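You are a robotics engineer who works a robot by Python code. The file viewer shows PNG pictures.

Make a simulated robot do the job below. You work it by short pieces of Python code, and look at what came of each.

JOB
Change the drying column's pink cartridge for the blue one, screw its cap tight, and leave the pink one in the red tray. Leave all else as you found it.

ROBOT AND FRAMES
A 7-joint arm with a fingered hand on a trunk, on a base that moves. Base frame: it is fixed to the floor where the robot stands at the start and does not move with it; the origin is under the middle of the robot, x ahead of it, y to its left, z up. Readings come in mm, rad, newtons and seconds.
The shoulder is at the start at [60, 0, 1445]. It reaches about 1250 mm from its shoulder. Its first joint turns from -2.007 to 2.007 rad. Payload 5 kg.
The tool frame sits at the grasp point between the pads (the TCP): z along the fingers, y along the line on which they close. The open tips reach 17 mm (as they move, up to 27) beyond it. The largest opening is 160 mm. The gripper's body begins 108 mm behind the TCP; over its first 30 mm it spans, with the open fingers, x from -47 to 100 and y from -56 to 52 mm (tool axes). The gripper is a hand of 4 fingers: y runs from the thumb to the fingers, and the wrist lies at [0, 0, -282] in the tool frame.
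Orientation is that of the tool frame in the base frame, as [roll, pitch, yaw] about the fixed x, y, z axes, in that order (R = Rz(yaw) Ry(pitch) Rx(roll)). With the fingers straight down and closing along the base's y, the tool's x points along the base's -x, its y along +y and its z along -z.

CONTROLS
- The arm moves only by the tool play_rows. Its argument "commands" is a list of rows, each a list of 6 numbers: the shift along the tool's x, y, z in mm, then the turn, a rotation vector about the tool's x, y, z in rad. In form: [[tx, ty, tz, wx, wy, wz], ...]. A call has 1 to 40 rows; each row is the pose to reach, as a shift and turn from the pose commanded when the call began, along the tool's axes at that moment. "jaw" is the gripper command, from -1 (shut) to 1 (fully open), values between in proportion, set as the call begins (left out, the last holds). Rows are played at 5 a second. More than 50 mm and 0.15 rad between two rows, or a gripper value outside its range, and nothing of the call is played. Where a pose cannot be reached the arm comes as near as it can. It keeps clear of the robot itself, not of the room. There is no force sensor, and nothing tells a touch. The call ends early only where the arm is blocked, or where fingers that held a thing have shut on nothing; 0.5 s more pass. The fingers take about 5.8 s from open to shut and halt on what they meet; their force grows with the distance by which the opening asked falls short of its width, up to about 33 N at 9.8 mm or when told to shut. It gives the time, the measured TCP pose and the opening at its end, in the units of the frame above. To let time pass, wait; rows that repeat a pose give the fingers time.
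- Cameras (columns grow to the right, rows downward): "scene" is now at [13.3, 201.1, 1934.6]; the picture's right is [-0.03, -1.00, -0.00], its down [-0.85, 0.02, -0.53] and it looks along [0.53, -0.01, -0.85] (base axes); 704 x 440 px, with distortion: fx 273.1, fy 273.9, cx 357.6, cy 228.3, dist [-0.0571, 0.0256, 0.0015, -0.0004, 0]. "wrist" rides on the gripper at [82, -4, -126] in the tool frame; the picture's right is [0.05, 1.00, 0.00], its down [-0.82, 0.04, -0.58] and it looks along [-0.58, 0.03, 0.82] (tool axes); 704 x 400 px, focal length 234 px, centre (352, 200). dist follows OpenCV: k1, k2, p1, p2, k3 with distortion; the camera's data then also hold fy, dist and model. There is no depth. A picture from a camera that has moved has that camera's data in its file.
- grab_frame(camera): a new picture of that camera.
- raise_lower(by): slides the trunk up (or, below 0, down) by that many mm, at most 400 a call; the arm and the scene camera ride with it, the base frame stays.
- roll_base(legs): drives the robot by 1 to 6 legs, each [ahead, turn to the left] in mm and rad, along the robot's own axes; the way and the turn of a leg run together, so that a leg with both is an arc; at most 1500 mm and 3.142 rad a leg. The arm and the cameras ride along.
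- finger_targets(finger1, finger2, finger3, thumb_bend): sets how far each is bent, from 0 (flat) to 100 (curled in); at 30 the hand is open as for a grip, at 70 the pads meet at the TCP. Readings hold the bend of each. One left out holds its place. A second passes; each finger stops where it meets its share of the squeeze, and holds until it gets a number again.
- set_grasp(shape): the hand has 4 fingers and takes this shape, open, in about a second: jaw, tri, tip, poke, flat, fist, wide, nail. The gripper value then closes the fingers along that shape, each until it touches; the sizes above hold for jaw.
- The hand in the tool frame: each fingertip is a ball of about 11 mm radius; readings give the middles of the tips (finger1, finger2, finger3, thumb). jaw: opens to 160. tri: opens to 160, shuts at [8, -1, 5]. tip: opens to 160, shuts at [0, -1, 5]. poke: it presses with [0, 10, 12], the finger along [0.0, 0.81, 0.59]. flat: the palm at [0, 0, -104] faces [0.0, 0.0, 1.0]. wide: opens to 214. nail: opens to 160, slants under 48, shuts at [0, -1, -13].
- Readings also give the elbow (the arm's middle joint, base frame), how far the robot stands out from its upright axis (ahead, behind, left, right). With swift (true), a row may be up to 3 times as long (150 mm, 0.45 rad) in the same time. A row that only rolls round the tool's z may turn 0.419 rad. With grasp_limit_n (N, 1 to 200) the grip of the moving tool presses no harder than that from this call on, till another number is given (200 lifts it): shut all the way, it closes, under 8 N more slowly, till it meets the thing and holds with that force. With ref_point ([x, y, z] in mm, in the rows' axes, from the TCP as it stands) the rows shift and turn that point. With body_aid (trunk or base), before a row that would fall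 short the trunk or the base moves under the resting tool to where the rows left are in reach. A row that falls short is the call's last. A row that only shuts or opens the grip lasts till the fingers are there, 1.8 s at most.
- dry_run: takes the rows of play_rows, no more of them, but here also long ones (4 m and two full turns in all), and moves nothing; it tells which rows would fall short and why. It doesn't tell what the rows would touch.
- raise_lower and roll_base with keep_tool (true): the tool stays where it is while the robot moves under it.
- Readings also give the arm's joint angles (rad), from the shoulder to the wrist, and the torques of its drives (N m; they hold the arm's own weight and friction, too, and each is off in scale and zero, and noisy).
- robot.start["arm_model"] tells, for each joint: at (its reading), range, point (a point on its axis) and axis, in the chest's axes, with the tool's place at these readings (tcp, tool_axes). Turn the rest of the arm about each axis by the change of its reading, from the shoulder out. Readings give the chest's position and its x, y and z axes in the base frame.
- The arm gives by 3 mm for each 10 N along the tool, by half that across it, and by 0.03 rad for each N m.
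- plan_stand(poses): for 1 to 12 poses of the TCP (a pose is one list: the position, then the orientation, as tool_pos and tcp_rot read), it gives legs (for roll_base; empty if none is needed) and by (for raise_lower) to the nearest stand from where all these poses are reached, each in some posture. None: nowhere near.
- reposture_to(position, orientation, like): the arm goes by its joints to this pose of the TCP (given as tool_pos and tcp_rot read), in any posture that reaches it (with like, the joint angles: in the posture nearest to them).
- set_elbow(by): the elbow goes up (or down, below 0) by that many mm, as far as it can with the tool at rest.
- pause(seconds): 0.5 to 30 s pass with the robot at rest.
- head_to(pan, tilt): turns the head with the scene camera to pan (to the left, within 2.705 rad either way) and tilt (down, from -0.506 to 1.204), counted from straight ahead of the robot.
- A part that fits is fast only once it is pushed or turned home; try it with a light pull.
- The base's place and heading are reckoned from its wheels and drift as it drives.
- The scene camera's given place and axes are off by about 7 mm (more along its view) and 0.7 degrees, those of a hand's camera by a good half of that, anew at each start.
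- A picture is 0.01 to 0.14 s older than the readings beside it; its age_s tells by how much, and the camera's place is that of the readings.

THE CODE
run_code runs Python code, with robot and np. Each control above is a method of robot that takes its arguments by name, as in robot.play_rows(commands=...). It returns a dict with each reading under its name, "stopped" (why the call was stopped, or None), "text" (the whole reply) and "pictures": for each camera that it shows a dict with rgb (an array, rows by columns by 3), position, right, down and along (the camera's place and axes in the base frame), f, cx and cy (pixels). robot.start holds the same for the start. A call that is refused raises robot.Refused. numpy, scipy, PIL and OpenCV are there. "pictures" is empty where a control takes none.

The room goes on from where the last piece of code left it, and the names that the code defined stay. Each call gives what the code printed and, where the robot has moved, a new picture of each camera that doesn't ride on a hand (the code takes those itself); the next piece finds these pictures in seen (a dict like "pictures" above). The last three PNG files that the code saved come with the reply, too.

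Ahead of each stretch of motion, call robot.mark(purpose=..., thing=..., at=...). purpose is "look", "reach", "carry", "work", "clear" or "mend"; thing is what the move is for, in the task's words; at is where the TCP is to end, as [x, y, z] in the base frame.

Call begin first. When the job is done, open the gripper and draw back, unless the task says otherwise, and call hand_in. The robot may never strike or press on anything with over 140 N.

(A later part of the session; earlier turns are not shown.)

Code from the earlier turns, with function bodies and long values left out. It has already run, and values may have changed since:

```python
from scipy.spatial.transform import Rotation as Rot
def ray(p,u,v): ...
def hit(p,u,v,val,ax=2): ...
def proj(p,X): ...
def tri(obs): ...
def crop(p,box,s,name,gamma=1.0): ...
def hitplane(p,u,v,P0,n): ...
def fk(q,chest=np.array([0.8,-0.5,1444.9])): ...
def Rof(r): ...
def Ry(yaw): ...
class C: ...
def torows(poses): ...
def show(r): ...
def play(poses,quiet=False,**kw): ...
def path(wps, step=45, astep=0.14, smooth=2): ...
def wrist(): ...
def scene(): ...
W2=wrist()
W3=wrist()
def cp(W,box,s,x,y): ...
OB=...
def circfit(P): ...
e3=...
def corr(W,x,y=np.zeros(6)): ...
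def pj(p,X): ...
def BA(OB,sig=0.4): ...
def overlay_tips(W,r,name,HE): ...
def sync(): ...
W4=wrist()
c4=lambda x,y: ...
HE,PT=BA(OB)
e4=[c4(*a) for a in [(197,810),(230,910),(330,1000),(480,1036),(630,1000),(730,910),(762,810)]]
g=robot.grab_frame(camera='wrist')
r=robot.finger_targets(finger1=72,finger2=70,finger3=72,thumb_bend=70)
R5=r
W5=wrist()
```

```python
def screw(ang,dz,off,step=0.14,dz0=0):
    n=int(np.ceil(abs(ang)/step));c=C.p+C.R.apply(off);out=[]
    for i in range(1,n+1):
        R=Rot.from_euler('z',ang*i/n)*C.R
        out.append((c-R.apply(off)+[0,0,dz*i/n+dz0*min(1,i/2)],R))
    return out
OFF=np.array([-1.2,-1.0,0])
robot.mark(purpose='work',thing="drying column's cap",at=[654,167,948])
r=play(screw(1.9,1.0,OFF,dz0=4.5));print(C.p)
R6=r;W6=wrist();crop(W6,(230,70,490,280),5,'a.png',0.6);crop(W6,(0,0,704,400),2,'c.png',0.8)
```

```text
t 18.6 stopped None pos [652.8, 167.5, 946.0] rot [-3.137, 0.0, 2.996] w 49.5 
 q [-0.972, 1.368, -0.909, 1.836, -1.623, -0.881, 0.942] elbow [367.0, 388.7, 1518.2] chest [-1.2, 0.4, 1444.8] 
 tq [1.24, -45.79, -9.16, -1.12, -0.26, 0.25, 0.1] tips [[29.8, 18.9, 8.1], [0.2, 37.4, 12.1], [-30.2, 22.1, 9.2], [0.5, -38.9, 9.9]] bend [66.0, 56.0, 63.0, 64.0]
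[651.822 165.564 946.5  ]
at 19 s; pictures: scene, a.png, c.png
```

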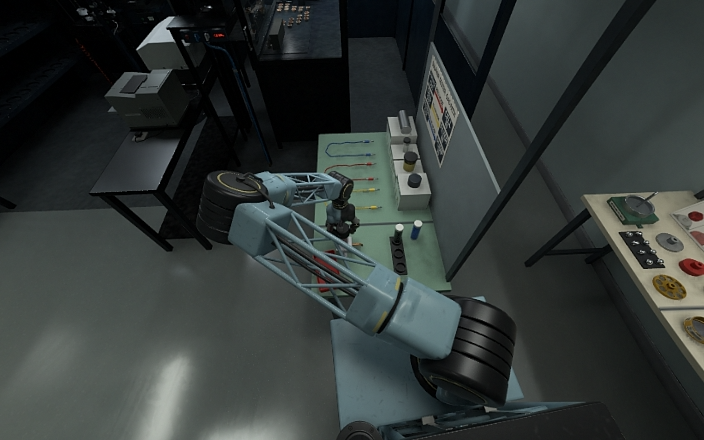

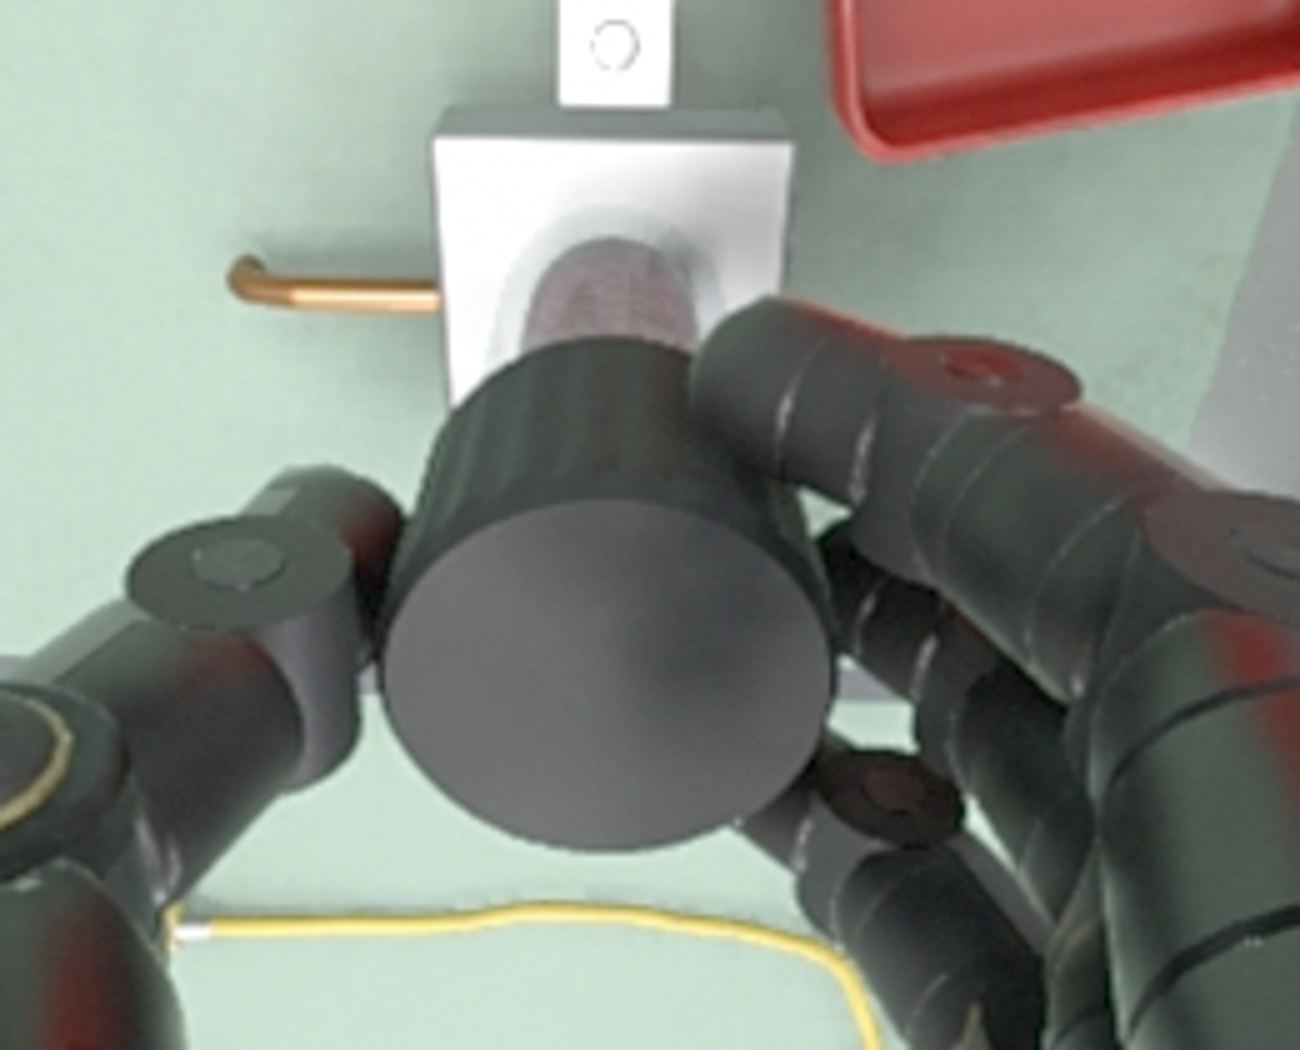

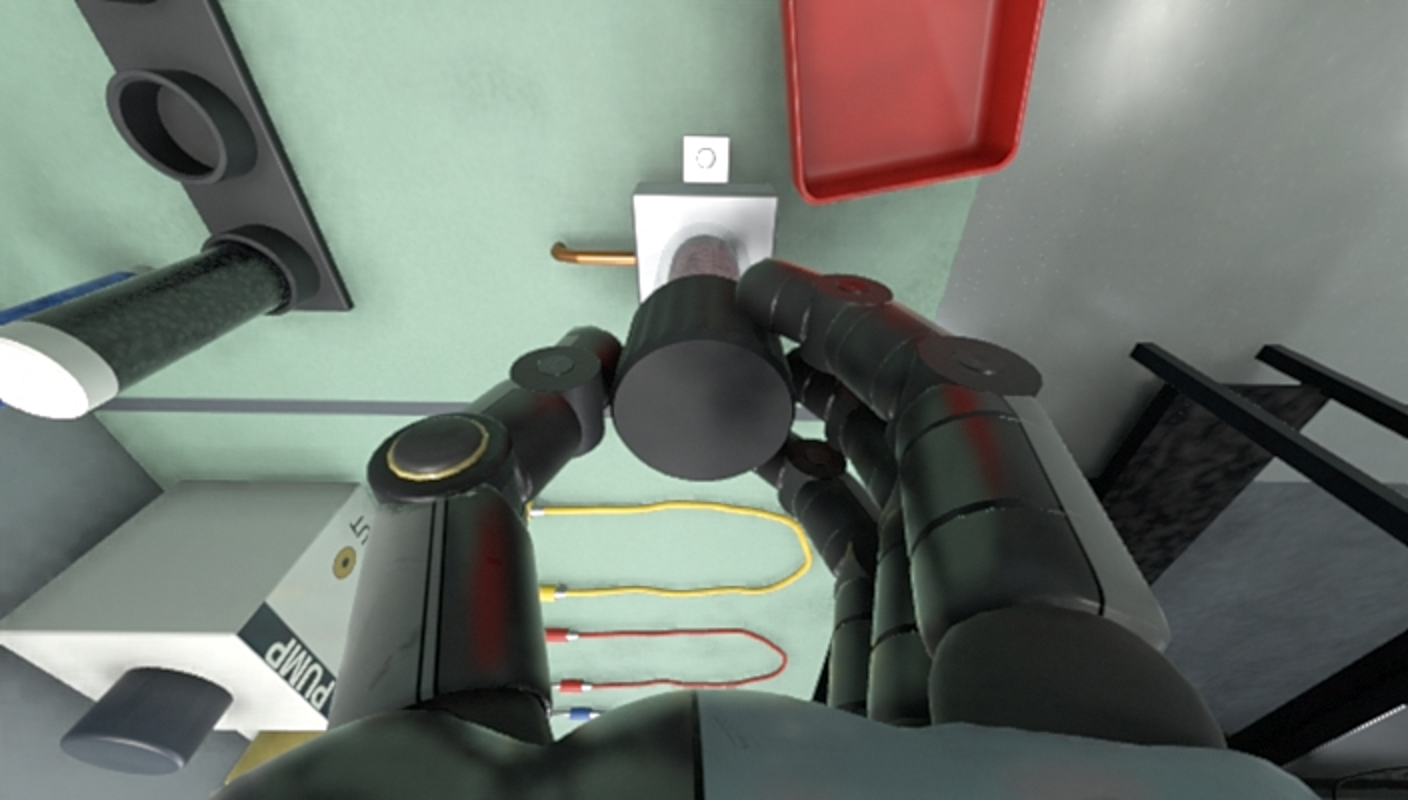

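```python
robot.mark(purpose='work',thing="drying column's cap",at=[654,167,950])
r=play(screw(1.9,1.3,OFF));print(C.p)
R7=r;W7=wrist()
if not r['stopped']:
    r=play(screw(1.9,1.7,OFF));print(C.p)
R8=r;W8=wrist();crop(W7,(230,50,490,280),5,'a.png',0.6);crop(W8,(230,50,490,280),5,'b.png',0.6);crop(W7,(0,0,704,400),2,'c.png',0.8)
```

```text
t 21.7 stopped None pos [653.9, 165.8, 948.2] rot [-3.135, 0.0, -1.391] w 49.5 
 q [-0.941, 1.333, -0.867, 1.841, -1.642, -0.834, -0.969] elbow [375.4, 379.5, 1534.5] chest [0.6, 2.7, 1445.0] 
 tq [2.29, -44.21, -12.16, 0.21, -1.27, 0.83, 0.19] tips [[29.8, 18.9, 8.1], [0.2, 37.4, 12.1], [-30.2, 22.1, 9.2], [0.5, -38.9, 9.9]] bend [66.0, 56.0, 63.0, 64.0]
[652.089 163.037 947.8  ]
t 24.8 stopped None pos [655.6, 166.7, 948.1] rot [-3.133, -0.005, 0.511] w 49.5 
 q [-0.88, 1.274, -0.787, 1.836, -1.714, -0.763, -2.857] elbow [393.7, 353.5, 1560.1] chest [0.5, 2.3, 1444.7] 
 tq [2.48, -47.06, -12.25, -2.3, -0.84, 1.6, -0.11] tips [[29.8, 18.9, 8.1], [0.2, 37.4, 12.1], [-30.2, 22.1, 9.2], [1.1, -38.2, 10.8]] bend [66.0, 56.0, 63.0, 64.0]
[654.394 164.107 949.5  ]
at 25 s; pictures: scene, a.png, b.png, c.png
```

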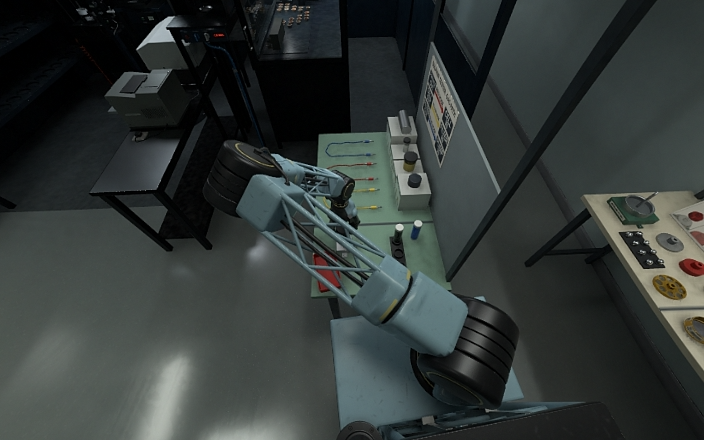

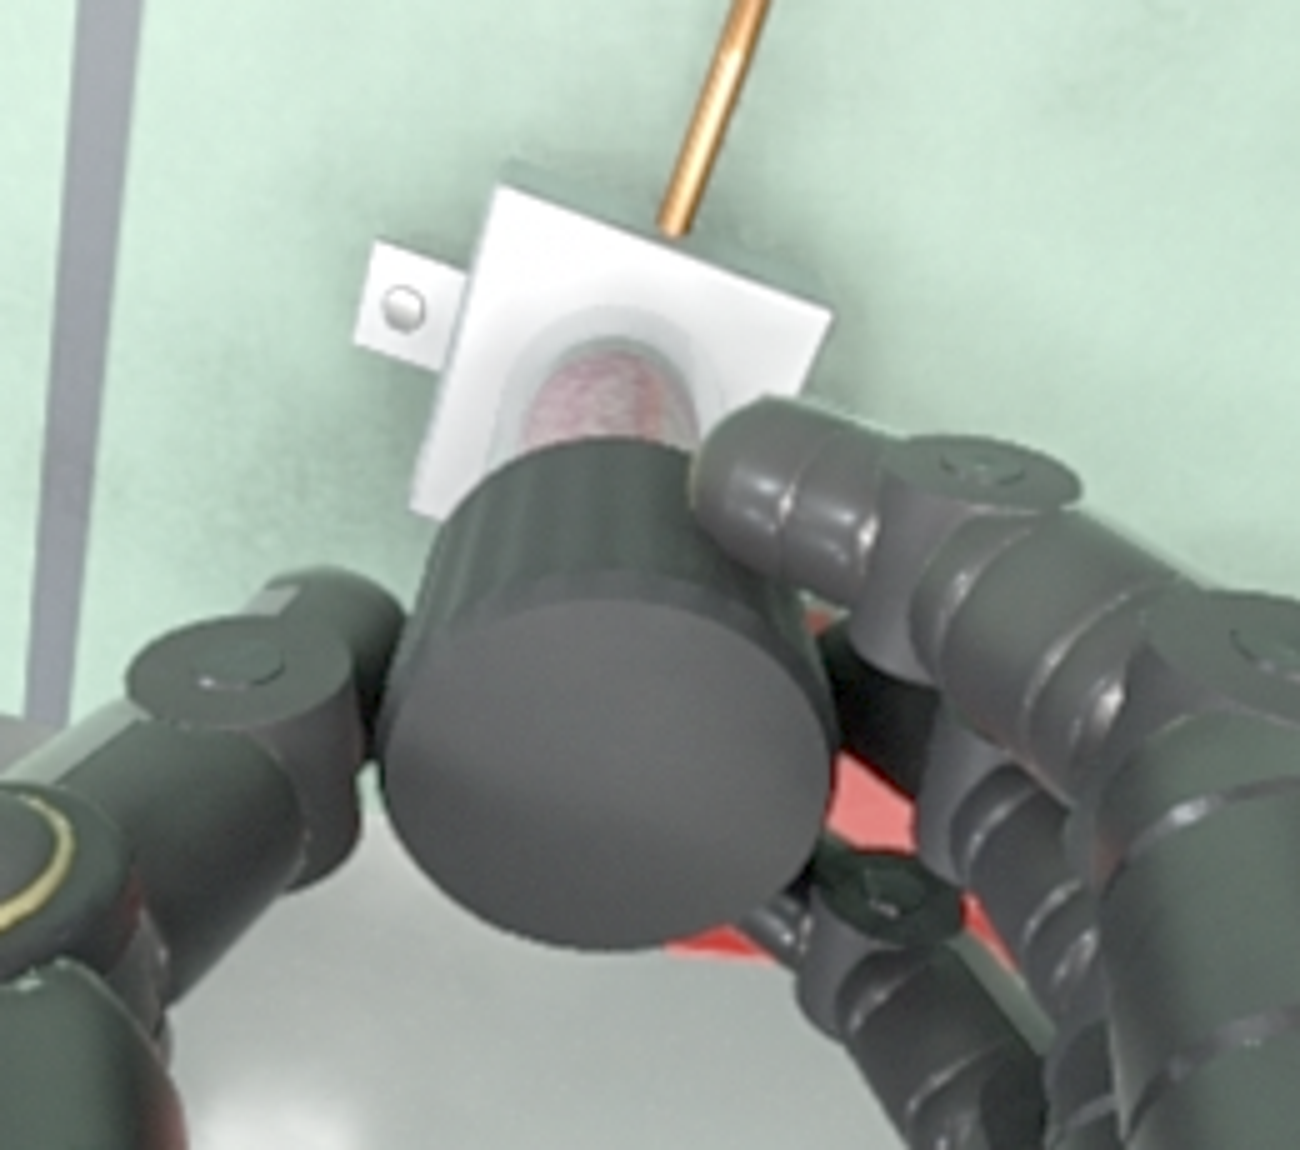

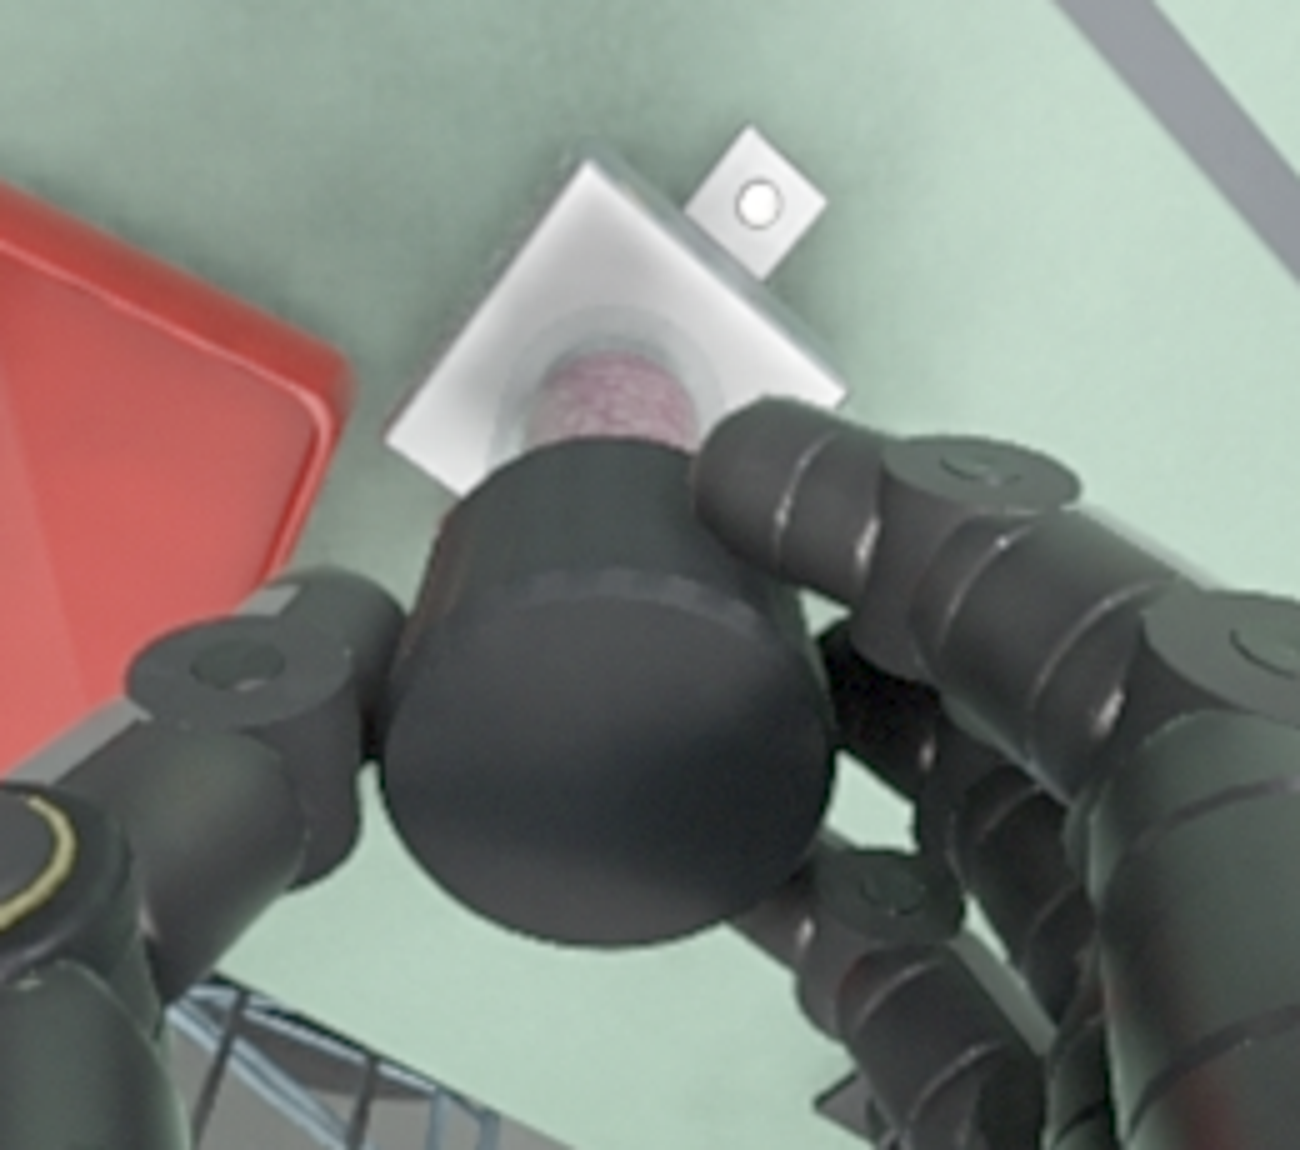

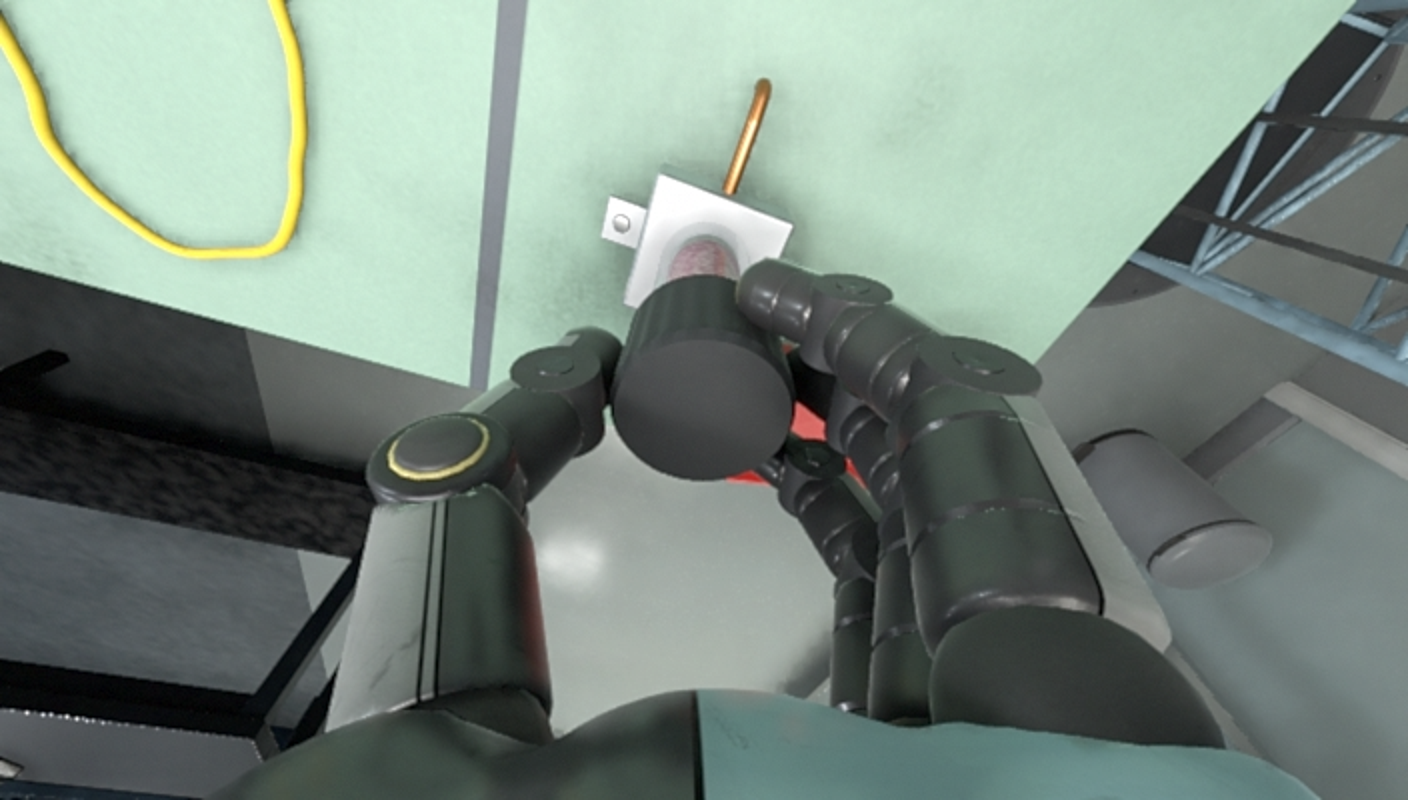

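```python
robot.mark(purpose='work',thing="drying column's cap",at=[655,167,954])
r=play([(C.p+[0,0,2.5],C.R),(C.p+[0,0,5],C.R)]);print(C.p)
R9=r;W9=wrist();crop(W9,(230,50,490,280),5,'b.png',0.6)
print(r['text'])
```

```text
t 25.6 stopped None pos [654.4, 168.4, 949.1] rot [-3.135, 0.001, 0.511] w 49.5 
 q [-0.883, 1.274, -0.791, 1.833, -1.726, -0.766, -2.845] elbow [394.8, 354.6, 1560.5] chest [2.0, 0.9, 1444.6] 
 tq [2.94, -51.89, -16.62, -3.68, -0.95, 1.37, 0.12] tips [[29.8, 18.9, 8.1], [0.2, 37.4, 12.1], [-30.2, 22.1, 9.2], [1.1, -38.2, 10.8]] bend [66.0, 55.0, 63.0, 64.0]
[654.394 164.107 954.5  ]
time: 25.6
tool_pos: [654.4, 168.4, 949.1]
tcp_rot: [-3.135, 0.001, 0.511]
grip_width: 49.5
shape: fingers
bend: [66.0, 55.0, 63.0, 64.0]
fingertips: [[29.8, 18.9, 8.1], [0.2, 37.4, 12.1], [-30.2, 22.1, 9.2], [1.1, -38.2, 10.8]]
joint angles: [-0.883, 1.274, -0.791, 1.833, -1.726, -0.766, -2.845]
joint torques: [2.94, -51.89, -16.62, -3.68, -0.95, 1.37, 0.12]
elbow: [394.8, 354.6, 1560.5]
joints allow a turn about the tool's z of: [5.76, -0.175]
trunk travel left (down, up): [-800.0, 190.0]
robot x, y, heading: [0.9, 0.2, 0.002]
stands out: [751.0, 310.0, 454.0, 350.0]
chest position: [2.0, 0.9, 1444.6]
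chest axes: [[1.0, 0.0, -0.0008], [0.0, 1.0, -0.0006], [0.0008, 0.0006, 1.0]]
head pan, tilt: [-0.148, 1.0]
at 26 s; pictures: scene, b.png
```

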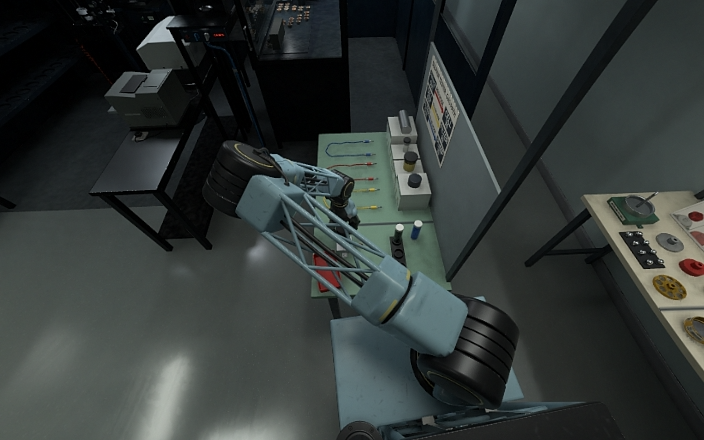

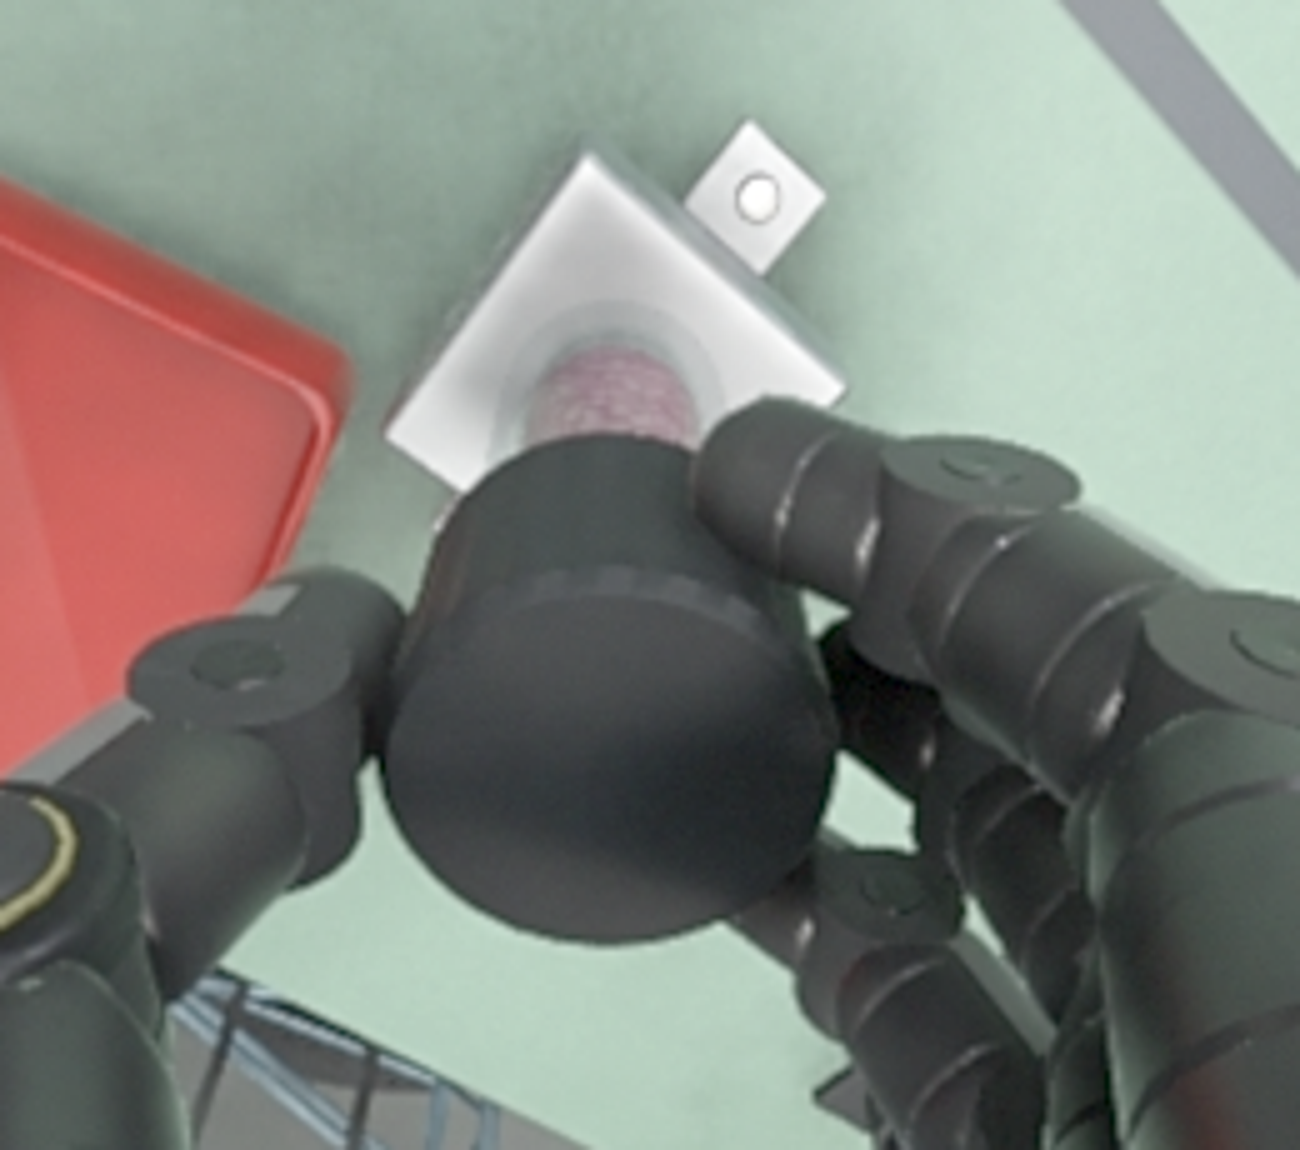

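```python
c5=lambda x,y:cp(W5,(230,70),5,x,y);c6=lambda x,y:cp(W6,(230,70),5,x,y);c7=lambda x,y:cp(W7,(230,50),5,x,y);c8=lambda x,y:cp(W8,(230,50),5,x,y);c9=lambda x,y:cp(W9,(230,50),5,x,y)
OB['boltfar']+=[c5(821,216),c7(403,309),c8(758,204),c9(757,198)]
OB['tabc1']+=[c5(854,148),c7(354,343),c8(751,123),c9(749,118)]
OB['tabc2']+=[c5(874,249),c7(375,239),c8(829,202),c9(828,196)]
OB['boltnear']+=[c5(412,348),c6(615,45)]
OB['blockA']+=[c5(389,206),c6(795,143),c8(383,441),c9(383,436)]
OB['blockB']+=[c5(736,87),c7(410,509),c8(589,157),c9(587,151)]
OB['blockC']+=[c7(499,184),c8(848,393),c9(847,387)]
OB['blockD']=[c6(432,139),c7(833,314)]
OB['rackB'].append((W6,348/2,310/2))
HE,PT=BA(OB);print(PT)
print((PT['boltfar']+PT['boltnear'])/2,(PT['blockA']+PT['blockC'])/2,(PT['blockB']+PT['blockD'])/2)
V=corr(W4,HE);V3=corr(W3,HE)
for z in (952,955,958): print(z,circfit([hit(V,*e[1:],z) for e in e4]),circfit([hit(V3,*e[1:],z) for e in e3]))
for rr in (R5,R6,R7,R8,R9): print(np.array(rr['tool_pos'])+Rof(rr).apply([-1,-0.7,0]), Rof(rr).apply([0,0,1]))
```

```text
cost 21.19861885632192 82 he [-1.64  -2.583 -1.738  0.002  0.006 -0.004] sd [0.689 1.67  2.12  0.003 0.002 0.002]
{'boltfar': array([702.789, 162.191, 802.251]), 'tabc1': array([713.732, 172.706, 801.255]), 'tabc2': array([711.301, 149.645, 800.674]), 'rackA': array([471.472, -35.656, 799.831]), 'rackB': array([668.936, -54.475, 803.348]), 'rackC': array([ 662.917, -114.289,  801.407]), 'green': array([636.882, -80.994, 927.357]), 'blue': array([ 648.978, -170.943,  918.833]), 'tcorner': array([ 367.961, -267.236,  795.789]), 'boltnear': array([604.644, 172.653, 802.709]), 'blockA': array([622.017, 206.655, 825.099]), 'blockB': array([693.735, 198.844, 824.86 ]), 'blockC': array([685.678, 128.081, 825.186]), 'blockD': array([614.894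, 135.618, 825.265])}
[653.717 167.422 802.48 ] [653.848 167.368 825.142] [654.315 167.231 825.062]
952 (array([652.271, 166.236]), np.float64(28.954120536372667), np.float64(0.15814479241904258)) (array([653.481, 164.992]), np.float64(28.076667051556317), np.float64(0.20003811588309847))
955 (array([653.261, 168.332]), np.float64(28.200930912694425), np.float64(0.15403093869187054)) (array([653.682, 166.143]), np.float64(27.680148590445995), np.float64(0.19721303676205704))
958 (array([654.25 , 170.428]), np.float64(27.447741289018026), np.float64(0.14991708496465928)) (array([653.883, 167.293]), np.float64(27.283630129320887), np.float64(0.19438795764102768))
[653.918 167.235 945.707] [-0.007  0.001 -1.   ]
[653.688 166.662 946.003] [-0.001 -0.005 -1.   ]
[654.41  166.909 948.205] [ 0.006  0.001 -1.   ]
[654.385 166.821 948.101] [ 0.    0.01 -1.  ]
[653.185 168.522 949.106] [-0.004  0.005 -1.   ]
at 26 s; pictures: none, as the robot has not moved
```

```python
AX=np.array([653.9,167.3])
def roll(ang,step=0.4,**kw):
    # ang>0: counter-clockwise from above; rows only roll
    n=int(np.ceil(abs(ang)/step))
    r=robot.play_rows(commands=[[0,0,0,0,0,float(-ang*i/n)] for i in range(1,n+1)],**kw);C.last=r
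    if r['stopped']: print(r['text']);C.p=np.array(r['tool_pos'],float);C.R=Rof(r)
    else: C.R=C.R*Rot.from_rotvec([0,0,-ang]);show(r)
    return r
robot.mark(purpose='work',thing="drying column's cap",at=[654,167,944])
r=play([(C.p+[0,0,-5],C.R),(C.p+[-0.5,0.3,-8],C.R),(C.p+[-1,0.6,-10],C.R)],jaw=-0.05)
if r['grip_width']>66:
    r=roll(-5.6)
print(C.p)
W10=wrist();crop(W10,(230,50,490,280),5,'b.png',0.6)
```

```text
t 26.7 stopped None pos [654.7, 167.3, 945.4] rot [-3.141, 0.003, 0.512] w 31.8 
 q [-0.892, 1.29, -0.798, 1.831, -1.709, -0.77, -2.847] elbow [388.5, 362.5, 1554.2] chest [-0.8, -0.1, 1443.4] 
 tq [2.46, -44.05, -9.82, -3.58, -0.42, 0.99, 0.2] tips [[30.2, 26.2, 6.9], [0.0, 39.0, 10.0], [-29.7, 29.2, 7.3], [0.3, -40.4, 7.8]] bend [62.0, 55.0, 61.0, 60.0]
[653.394 164.707 944.5  ]
at 27 s; pictures: scene, b.png
```

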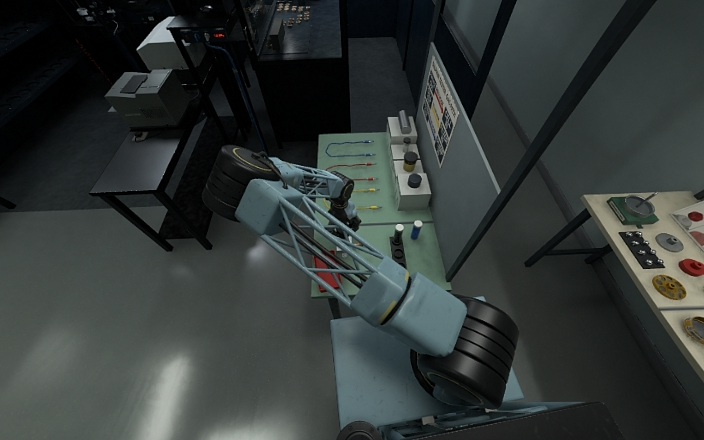

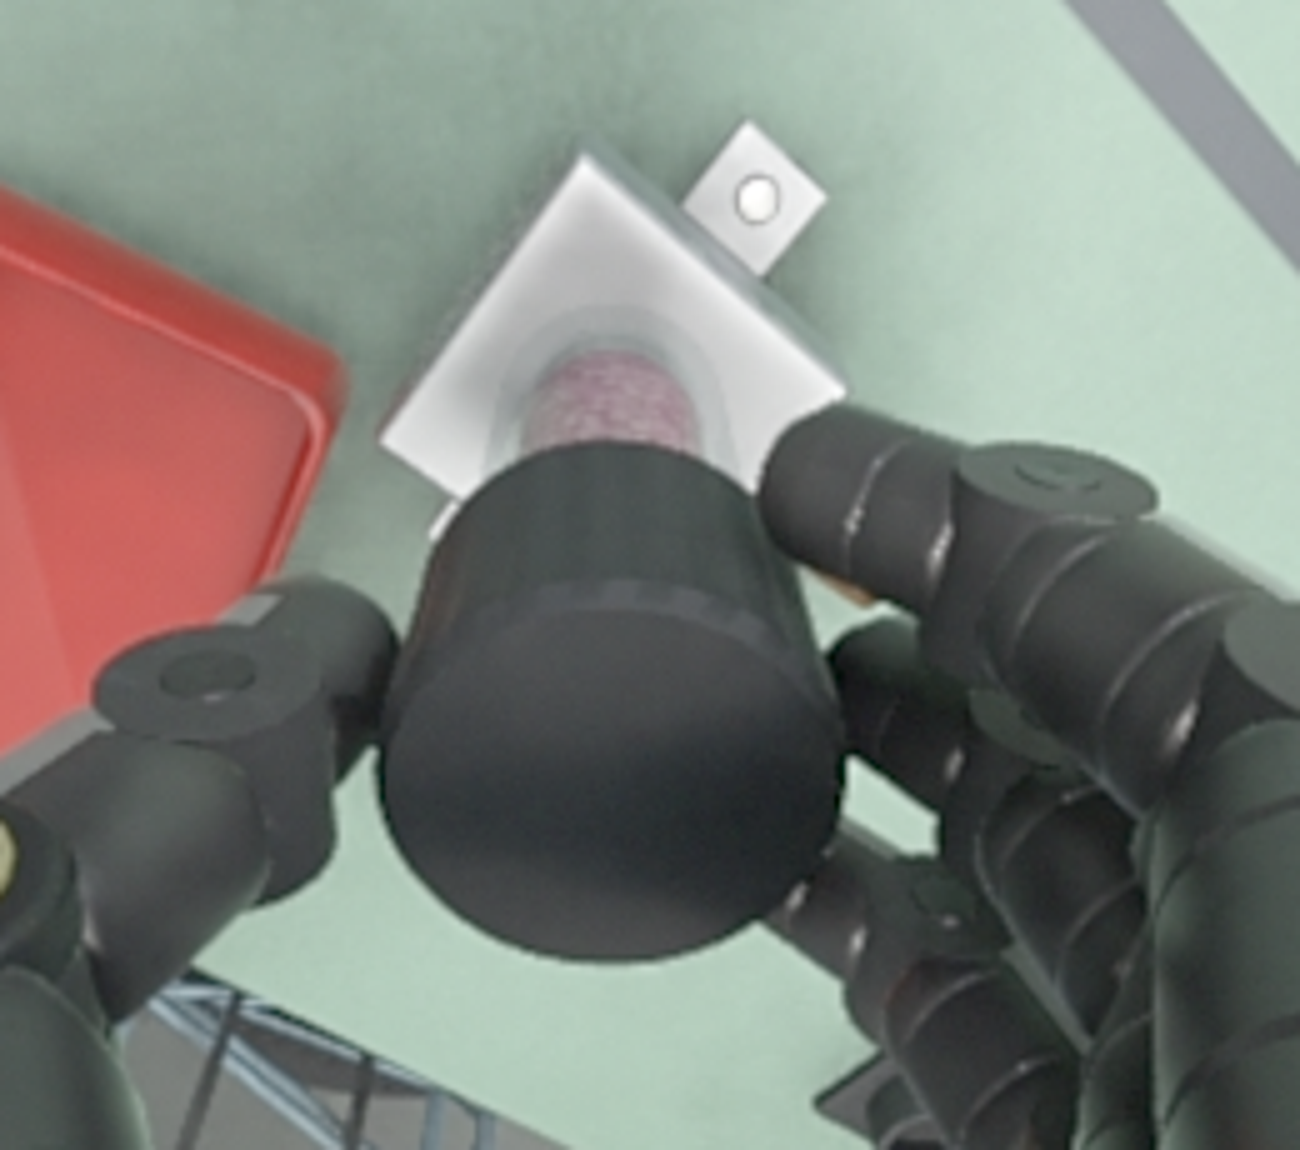

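```python
import time
time.sleep(1.5)
W10=wrist();crop(W10,(230,50,490,280),4,'b.png',0.6)
```

```text
at 27 s; pictures: b.png
```

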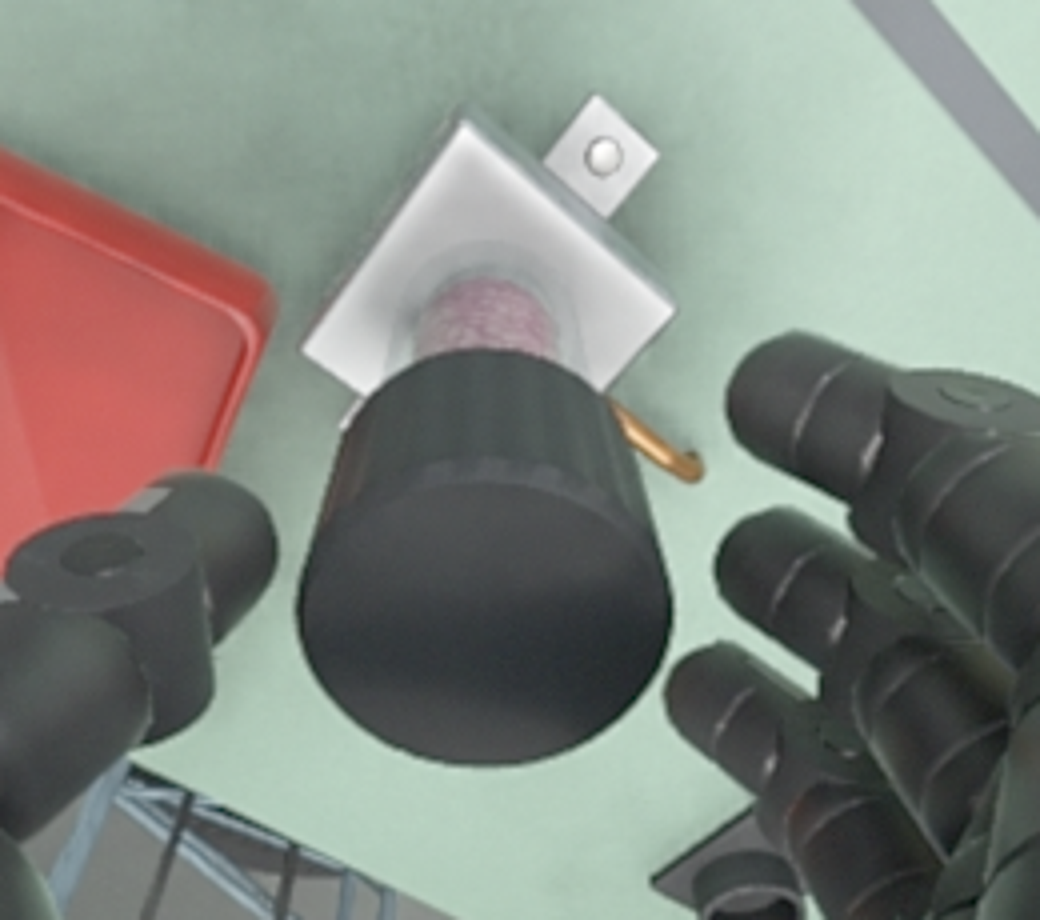

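```python
robot.mark(purpose='work',thing="drying column's cap",at=[654,167,944])
r=roll(-4.8)
def grip(j,**kw):
    r=robot.play_rows(commands=[[0,0,0,0,0,0]],jaw=j,**kw);C.last=r;show(r);return r
err=AX-(np.array(r['tool_pos'])+Rof(r).apply([0,-1.2,0]))[:2];print(err)
if np.linalg.norm(err)<2.0: r=grip(-1)
else: r=play([(C.p+np.r_[err*0.8,0],C.R)]*2,jaw=-1)
time.sleep(1)
W11=wrist();crop(W11,(230,50,490,280),4,'b.png',0.6);print(C.p)
```

```text
t 31.0 stopped None pos [653.0, 166.4, 944.9] rot [-3.138, 0.003, 1.988] w 76.1 
 q [-0.983, 1.391, -0.93, 1.829, -1.602, -0.908, 1.95] elbow [364.5, 396.2, 1507.6] chest [0.2, 1.2, 1446.4] 
 tq [2.33, -45.36, -11.13, -0.91, -0.19, 0.98, 0.15] tips [[30.1, 49.4, 6.0], [-0.4, 48.7, 5.3], [-30.1, 48.2, 5.9], [-0.3, -51.8, 4.0]] bend [51.0, 51.0, 51.0, 51.0]
[1.997 1.386]
t 31.9 stopped None pos [654.1, 168.8, 944.6] rot [-3.138, 0.003, 1.994] w 58.0 
 q [-0.981, 1.393, -0.93, 1.824, -1.606, -0.908, 1.948] elbow [365.0, 391.7, 1507.2] chest [0.1, 1.3, 1446.4] 
 tq [2.07, -45.59, -11.3, -1.97, -0.3, 1.02, 0.2] tips [[29.8, 39.0, 6.1], [-0.3, 39.5, 5.8], [-29.5, 38.8, 6.1], [0.3, -41.9, 4.2]] bend [56.0, 56.0, 56.0, 55.0]
[654.992 165.816 944.5  ]
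at 32 s; pictures: scene, b.png
```

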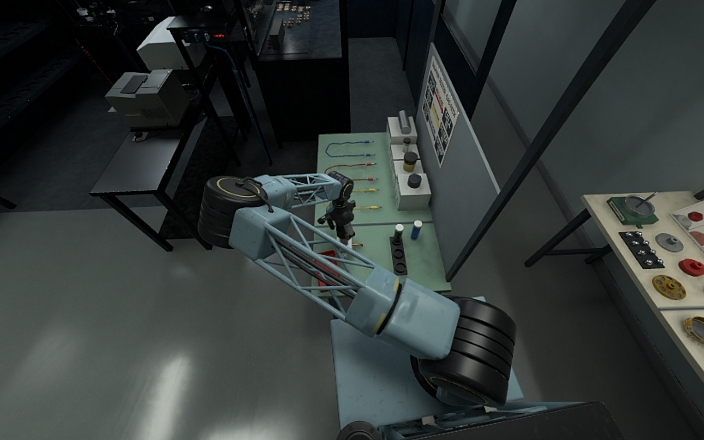

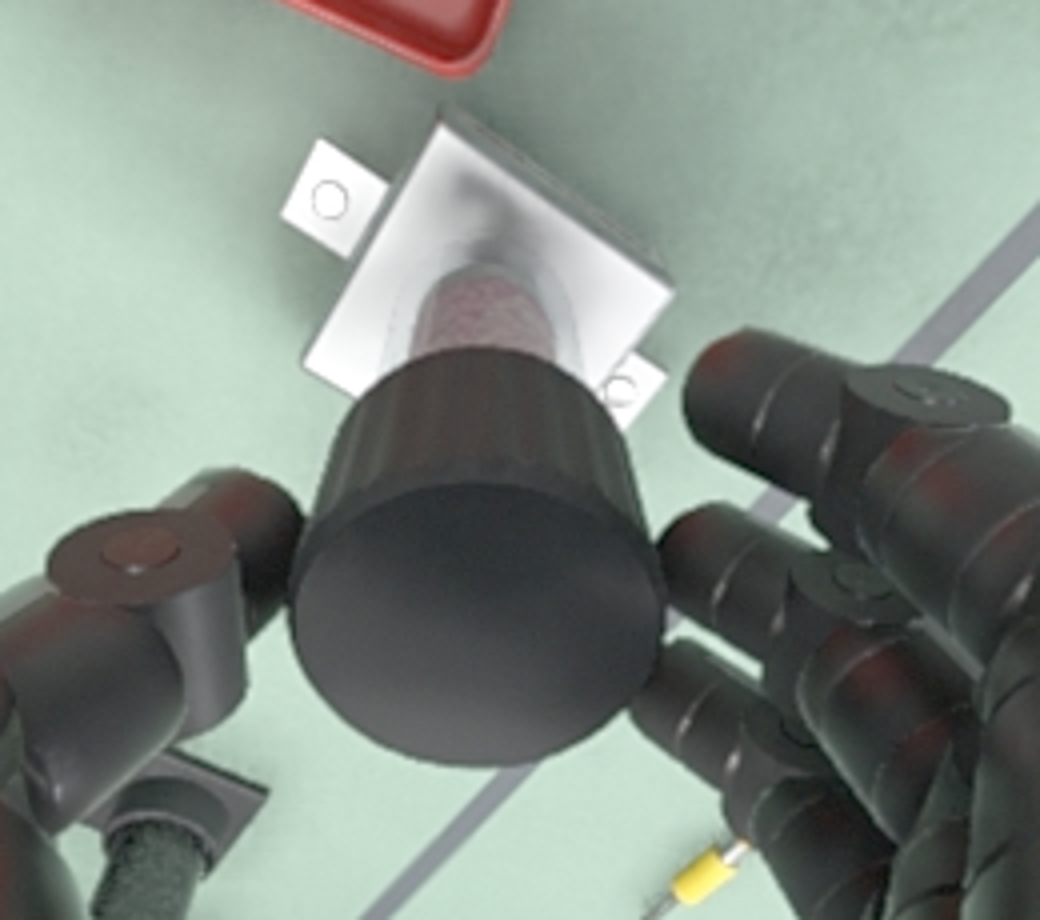

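```python
W11=wrist();crop(W11,(230,50,490,280),4,'a.png',0.6)
time.sleep(2)
g=robot.grab_frame(camera='wrist');print(g['text'])
W11=g['pictures']['wrist'];crop(W11,(230,50,490,280),4,'b.png',0.6)
```

```text
taken
at 32 s; pictures: a.png, b.png
```

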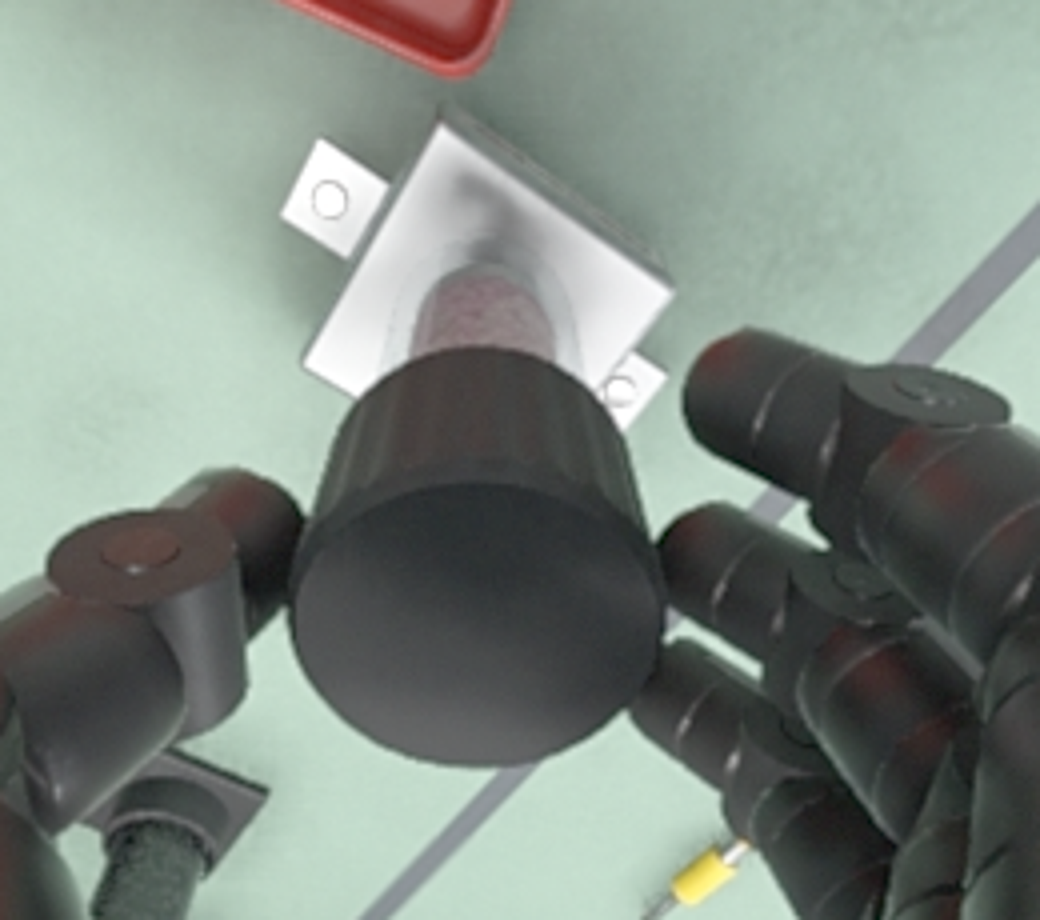

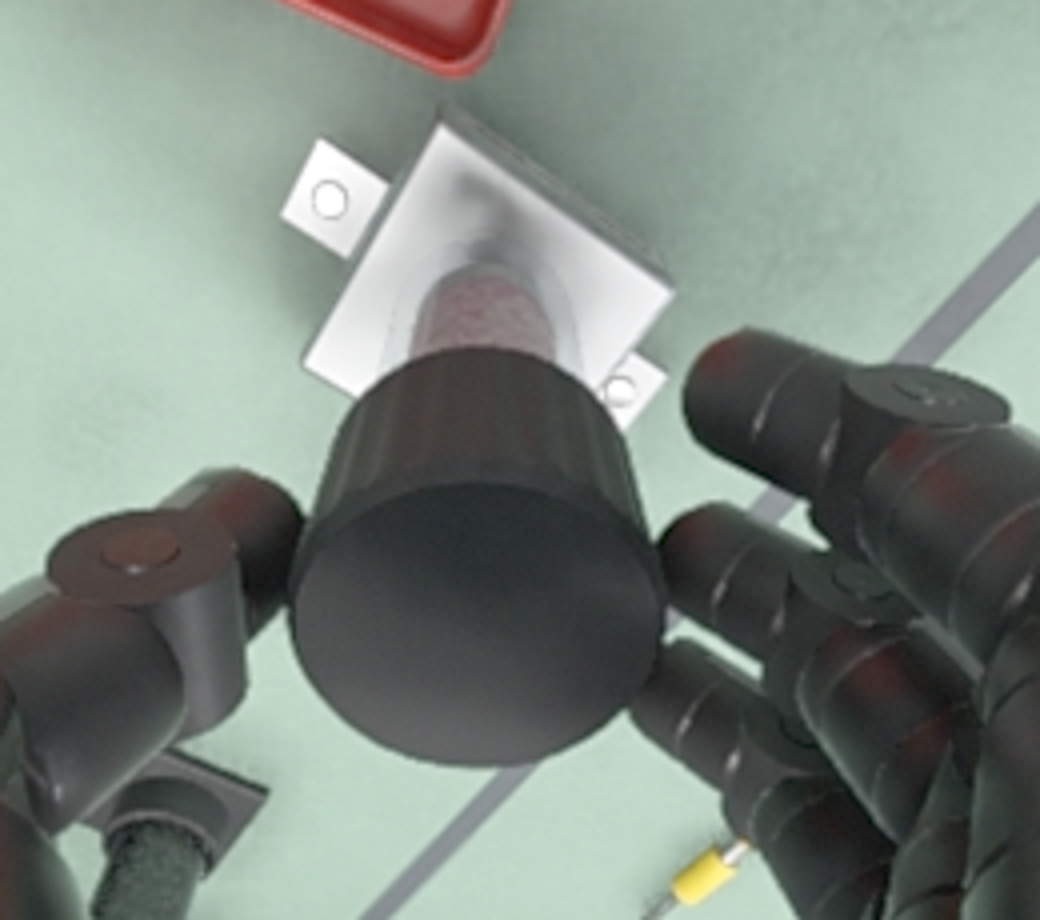

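```python
robot.mark(purpose='work',thing="drying column's cap",at=[654,167,947])
r=play([(C.p+[0,0,dz],C.R) for dz in (0.5,1.5,2.5,3.5)],jaw=-1)
W11=wrist();crop(W11,(230,50,490,280),4,'b.png',0.6);print(C.p)
```

```text
t 33.3 stopped None pos [655.8, 167.6, 947.8] rot [-3.14, 0.003, 1.994] w 45.0 
 q [-0.983, 1.388, -0.934, 1.827, -1.609, -0.909, 1.948] elbow [360.5, 394.7, 1512.5] chest [0.3, 1.4, 1446.4] 
 tq [3.31, -43.67, -11.02, -0.41, -0.6, 0.68, 0.19] tips [[29.7, 21.8, 7.4], [-0.4, 37.1, 6.7], [-30.5, 19.8, 6.2], [-0.1, -43.0, 3.8]] bend [64.0, 57.0, 65.0, 55.0]
[654.992 165.816 948.   ]
at 33 s; pictures: scene, b.png
```

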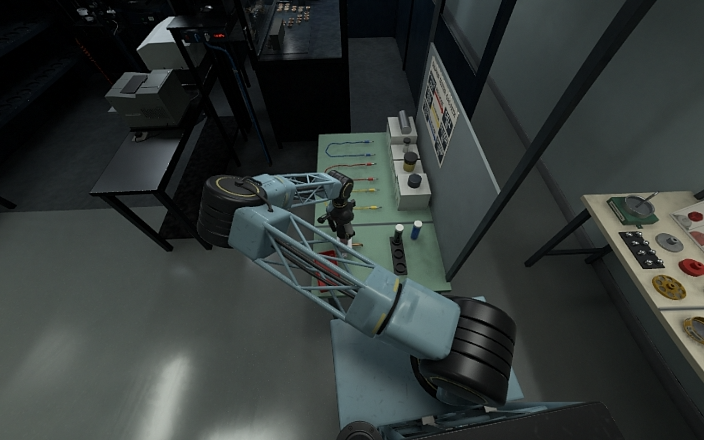

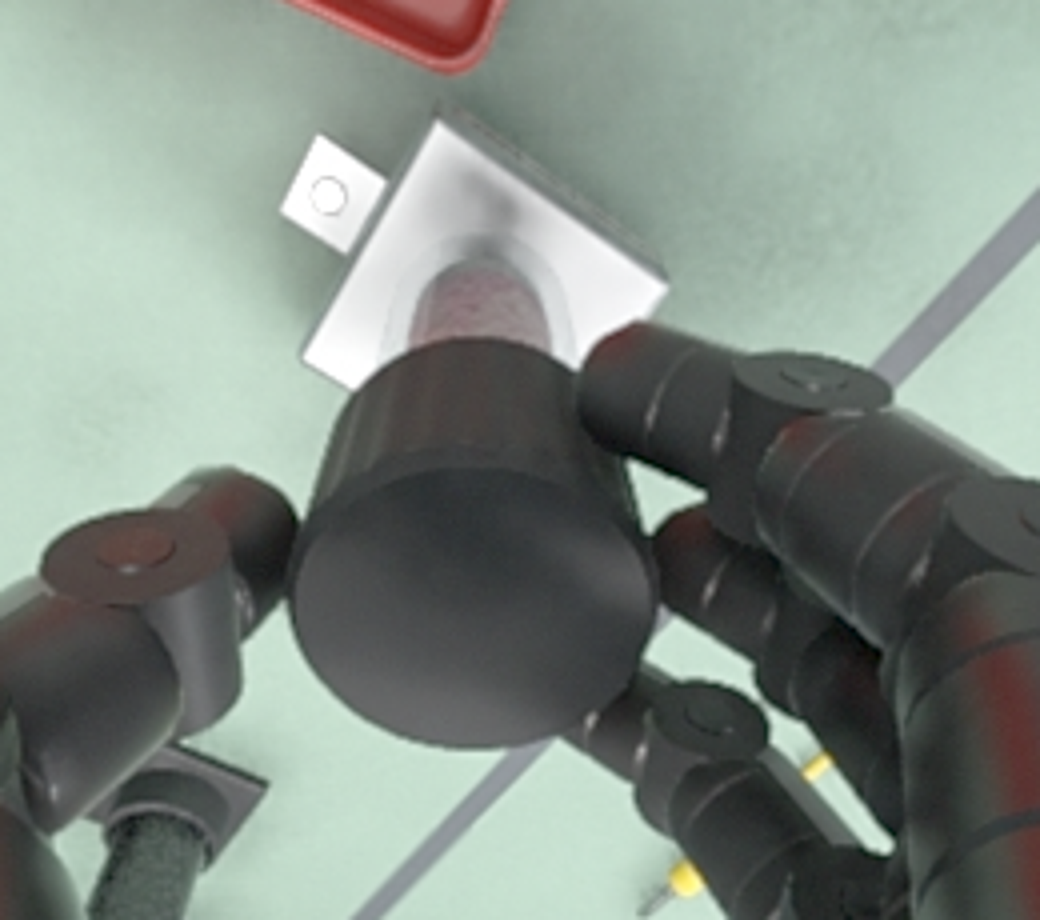

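```python
robot.mark(purpose='work',thing="drying column's cap",at=[654,167,952])
OFF=np.array([0.3,-1.5,0])
r=play(screw(1.8,3.5,OFF));print(C.p)
W12=wrist();crop(W12,(230,50,490,280),4,'b.png',0.6)
```

```text
t 36.3 stopped None pos [652.4, 168.0, 949.7] rot [3.135, -0.003, -2.484] w 41.5 
 q [-0.962, 1.356, -0.901, 1.834, -1.637, -0.88, 0.14] elbow [368.3, 383.3, 1525.4] chest [0.2, -0.1, 1443.6] 
 tq [1.01, -49.12, -14.1, -3.93, 0.18, 1.49, 0.15] tips [[30.4, 19.0, 5.8], [0.3, 34.7, 5.7], [-29.5, 18.4, 5.9], [-0.2, -38.1, 4.0]] bend [66.0, 58.0, 66.0, 56.0]
[652.831 166.853 951.5  ]
at 36 s; pictures: scene, b.png
```

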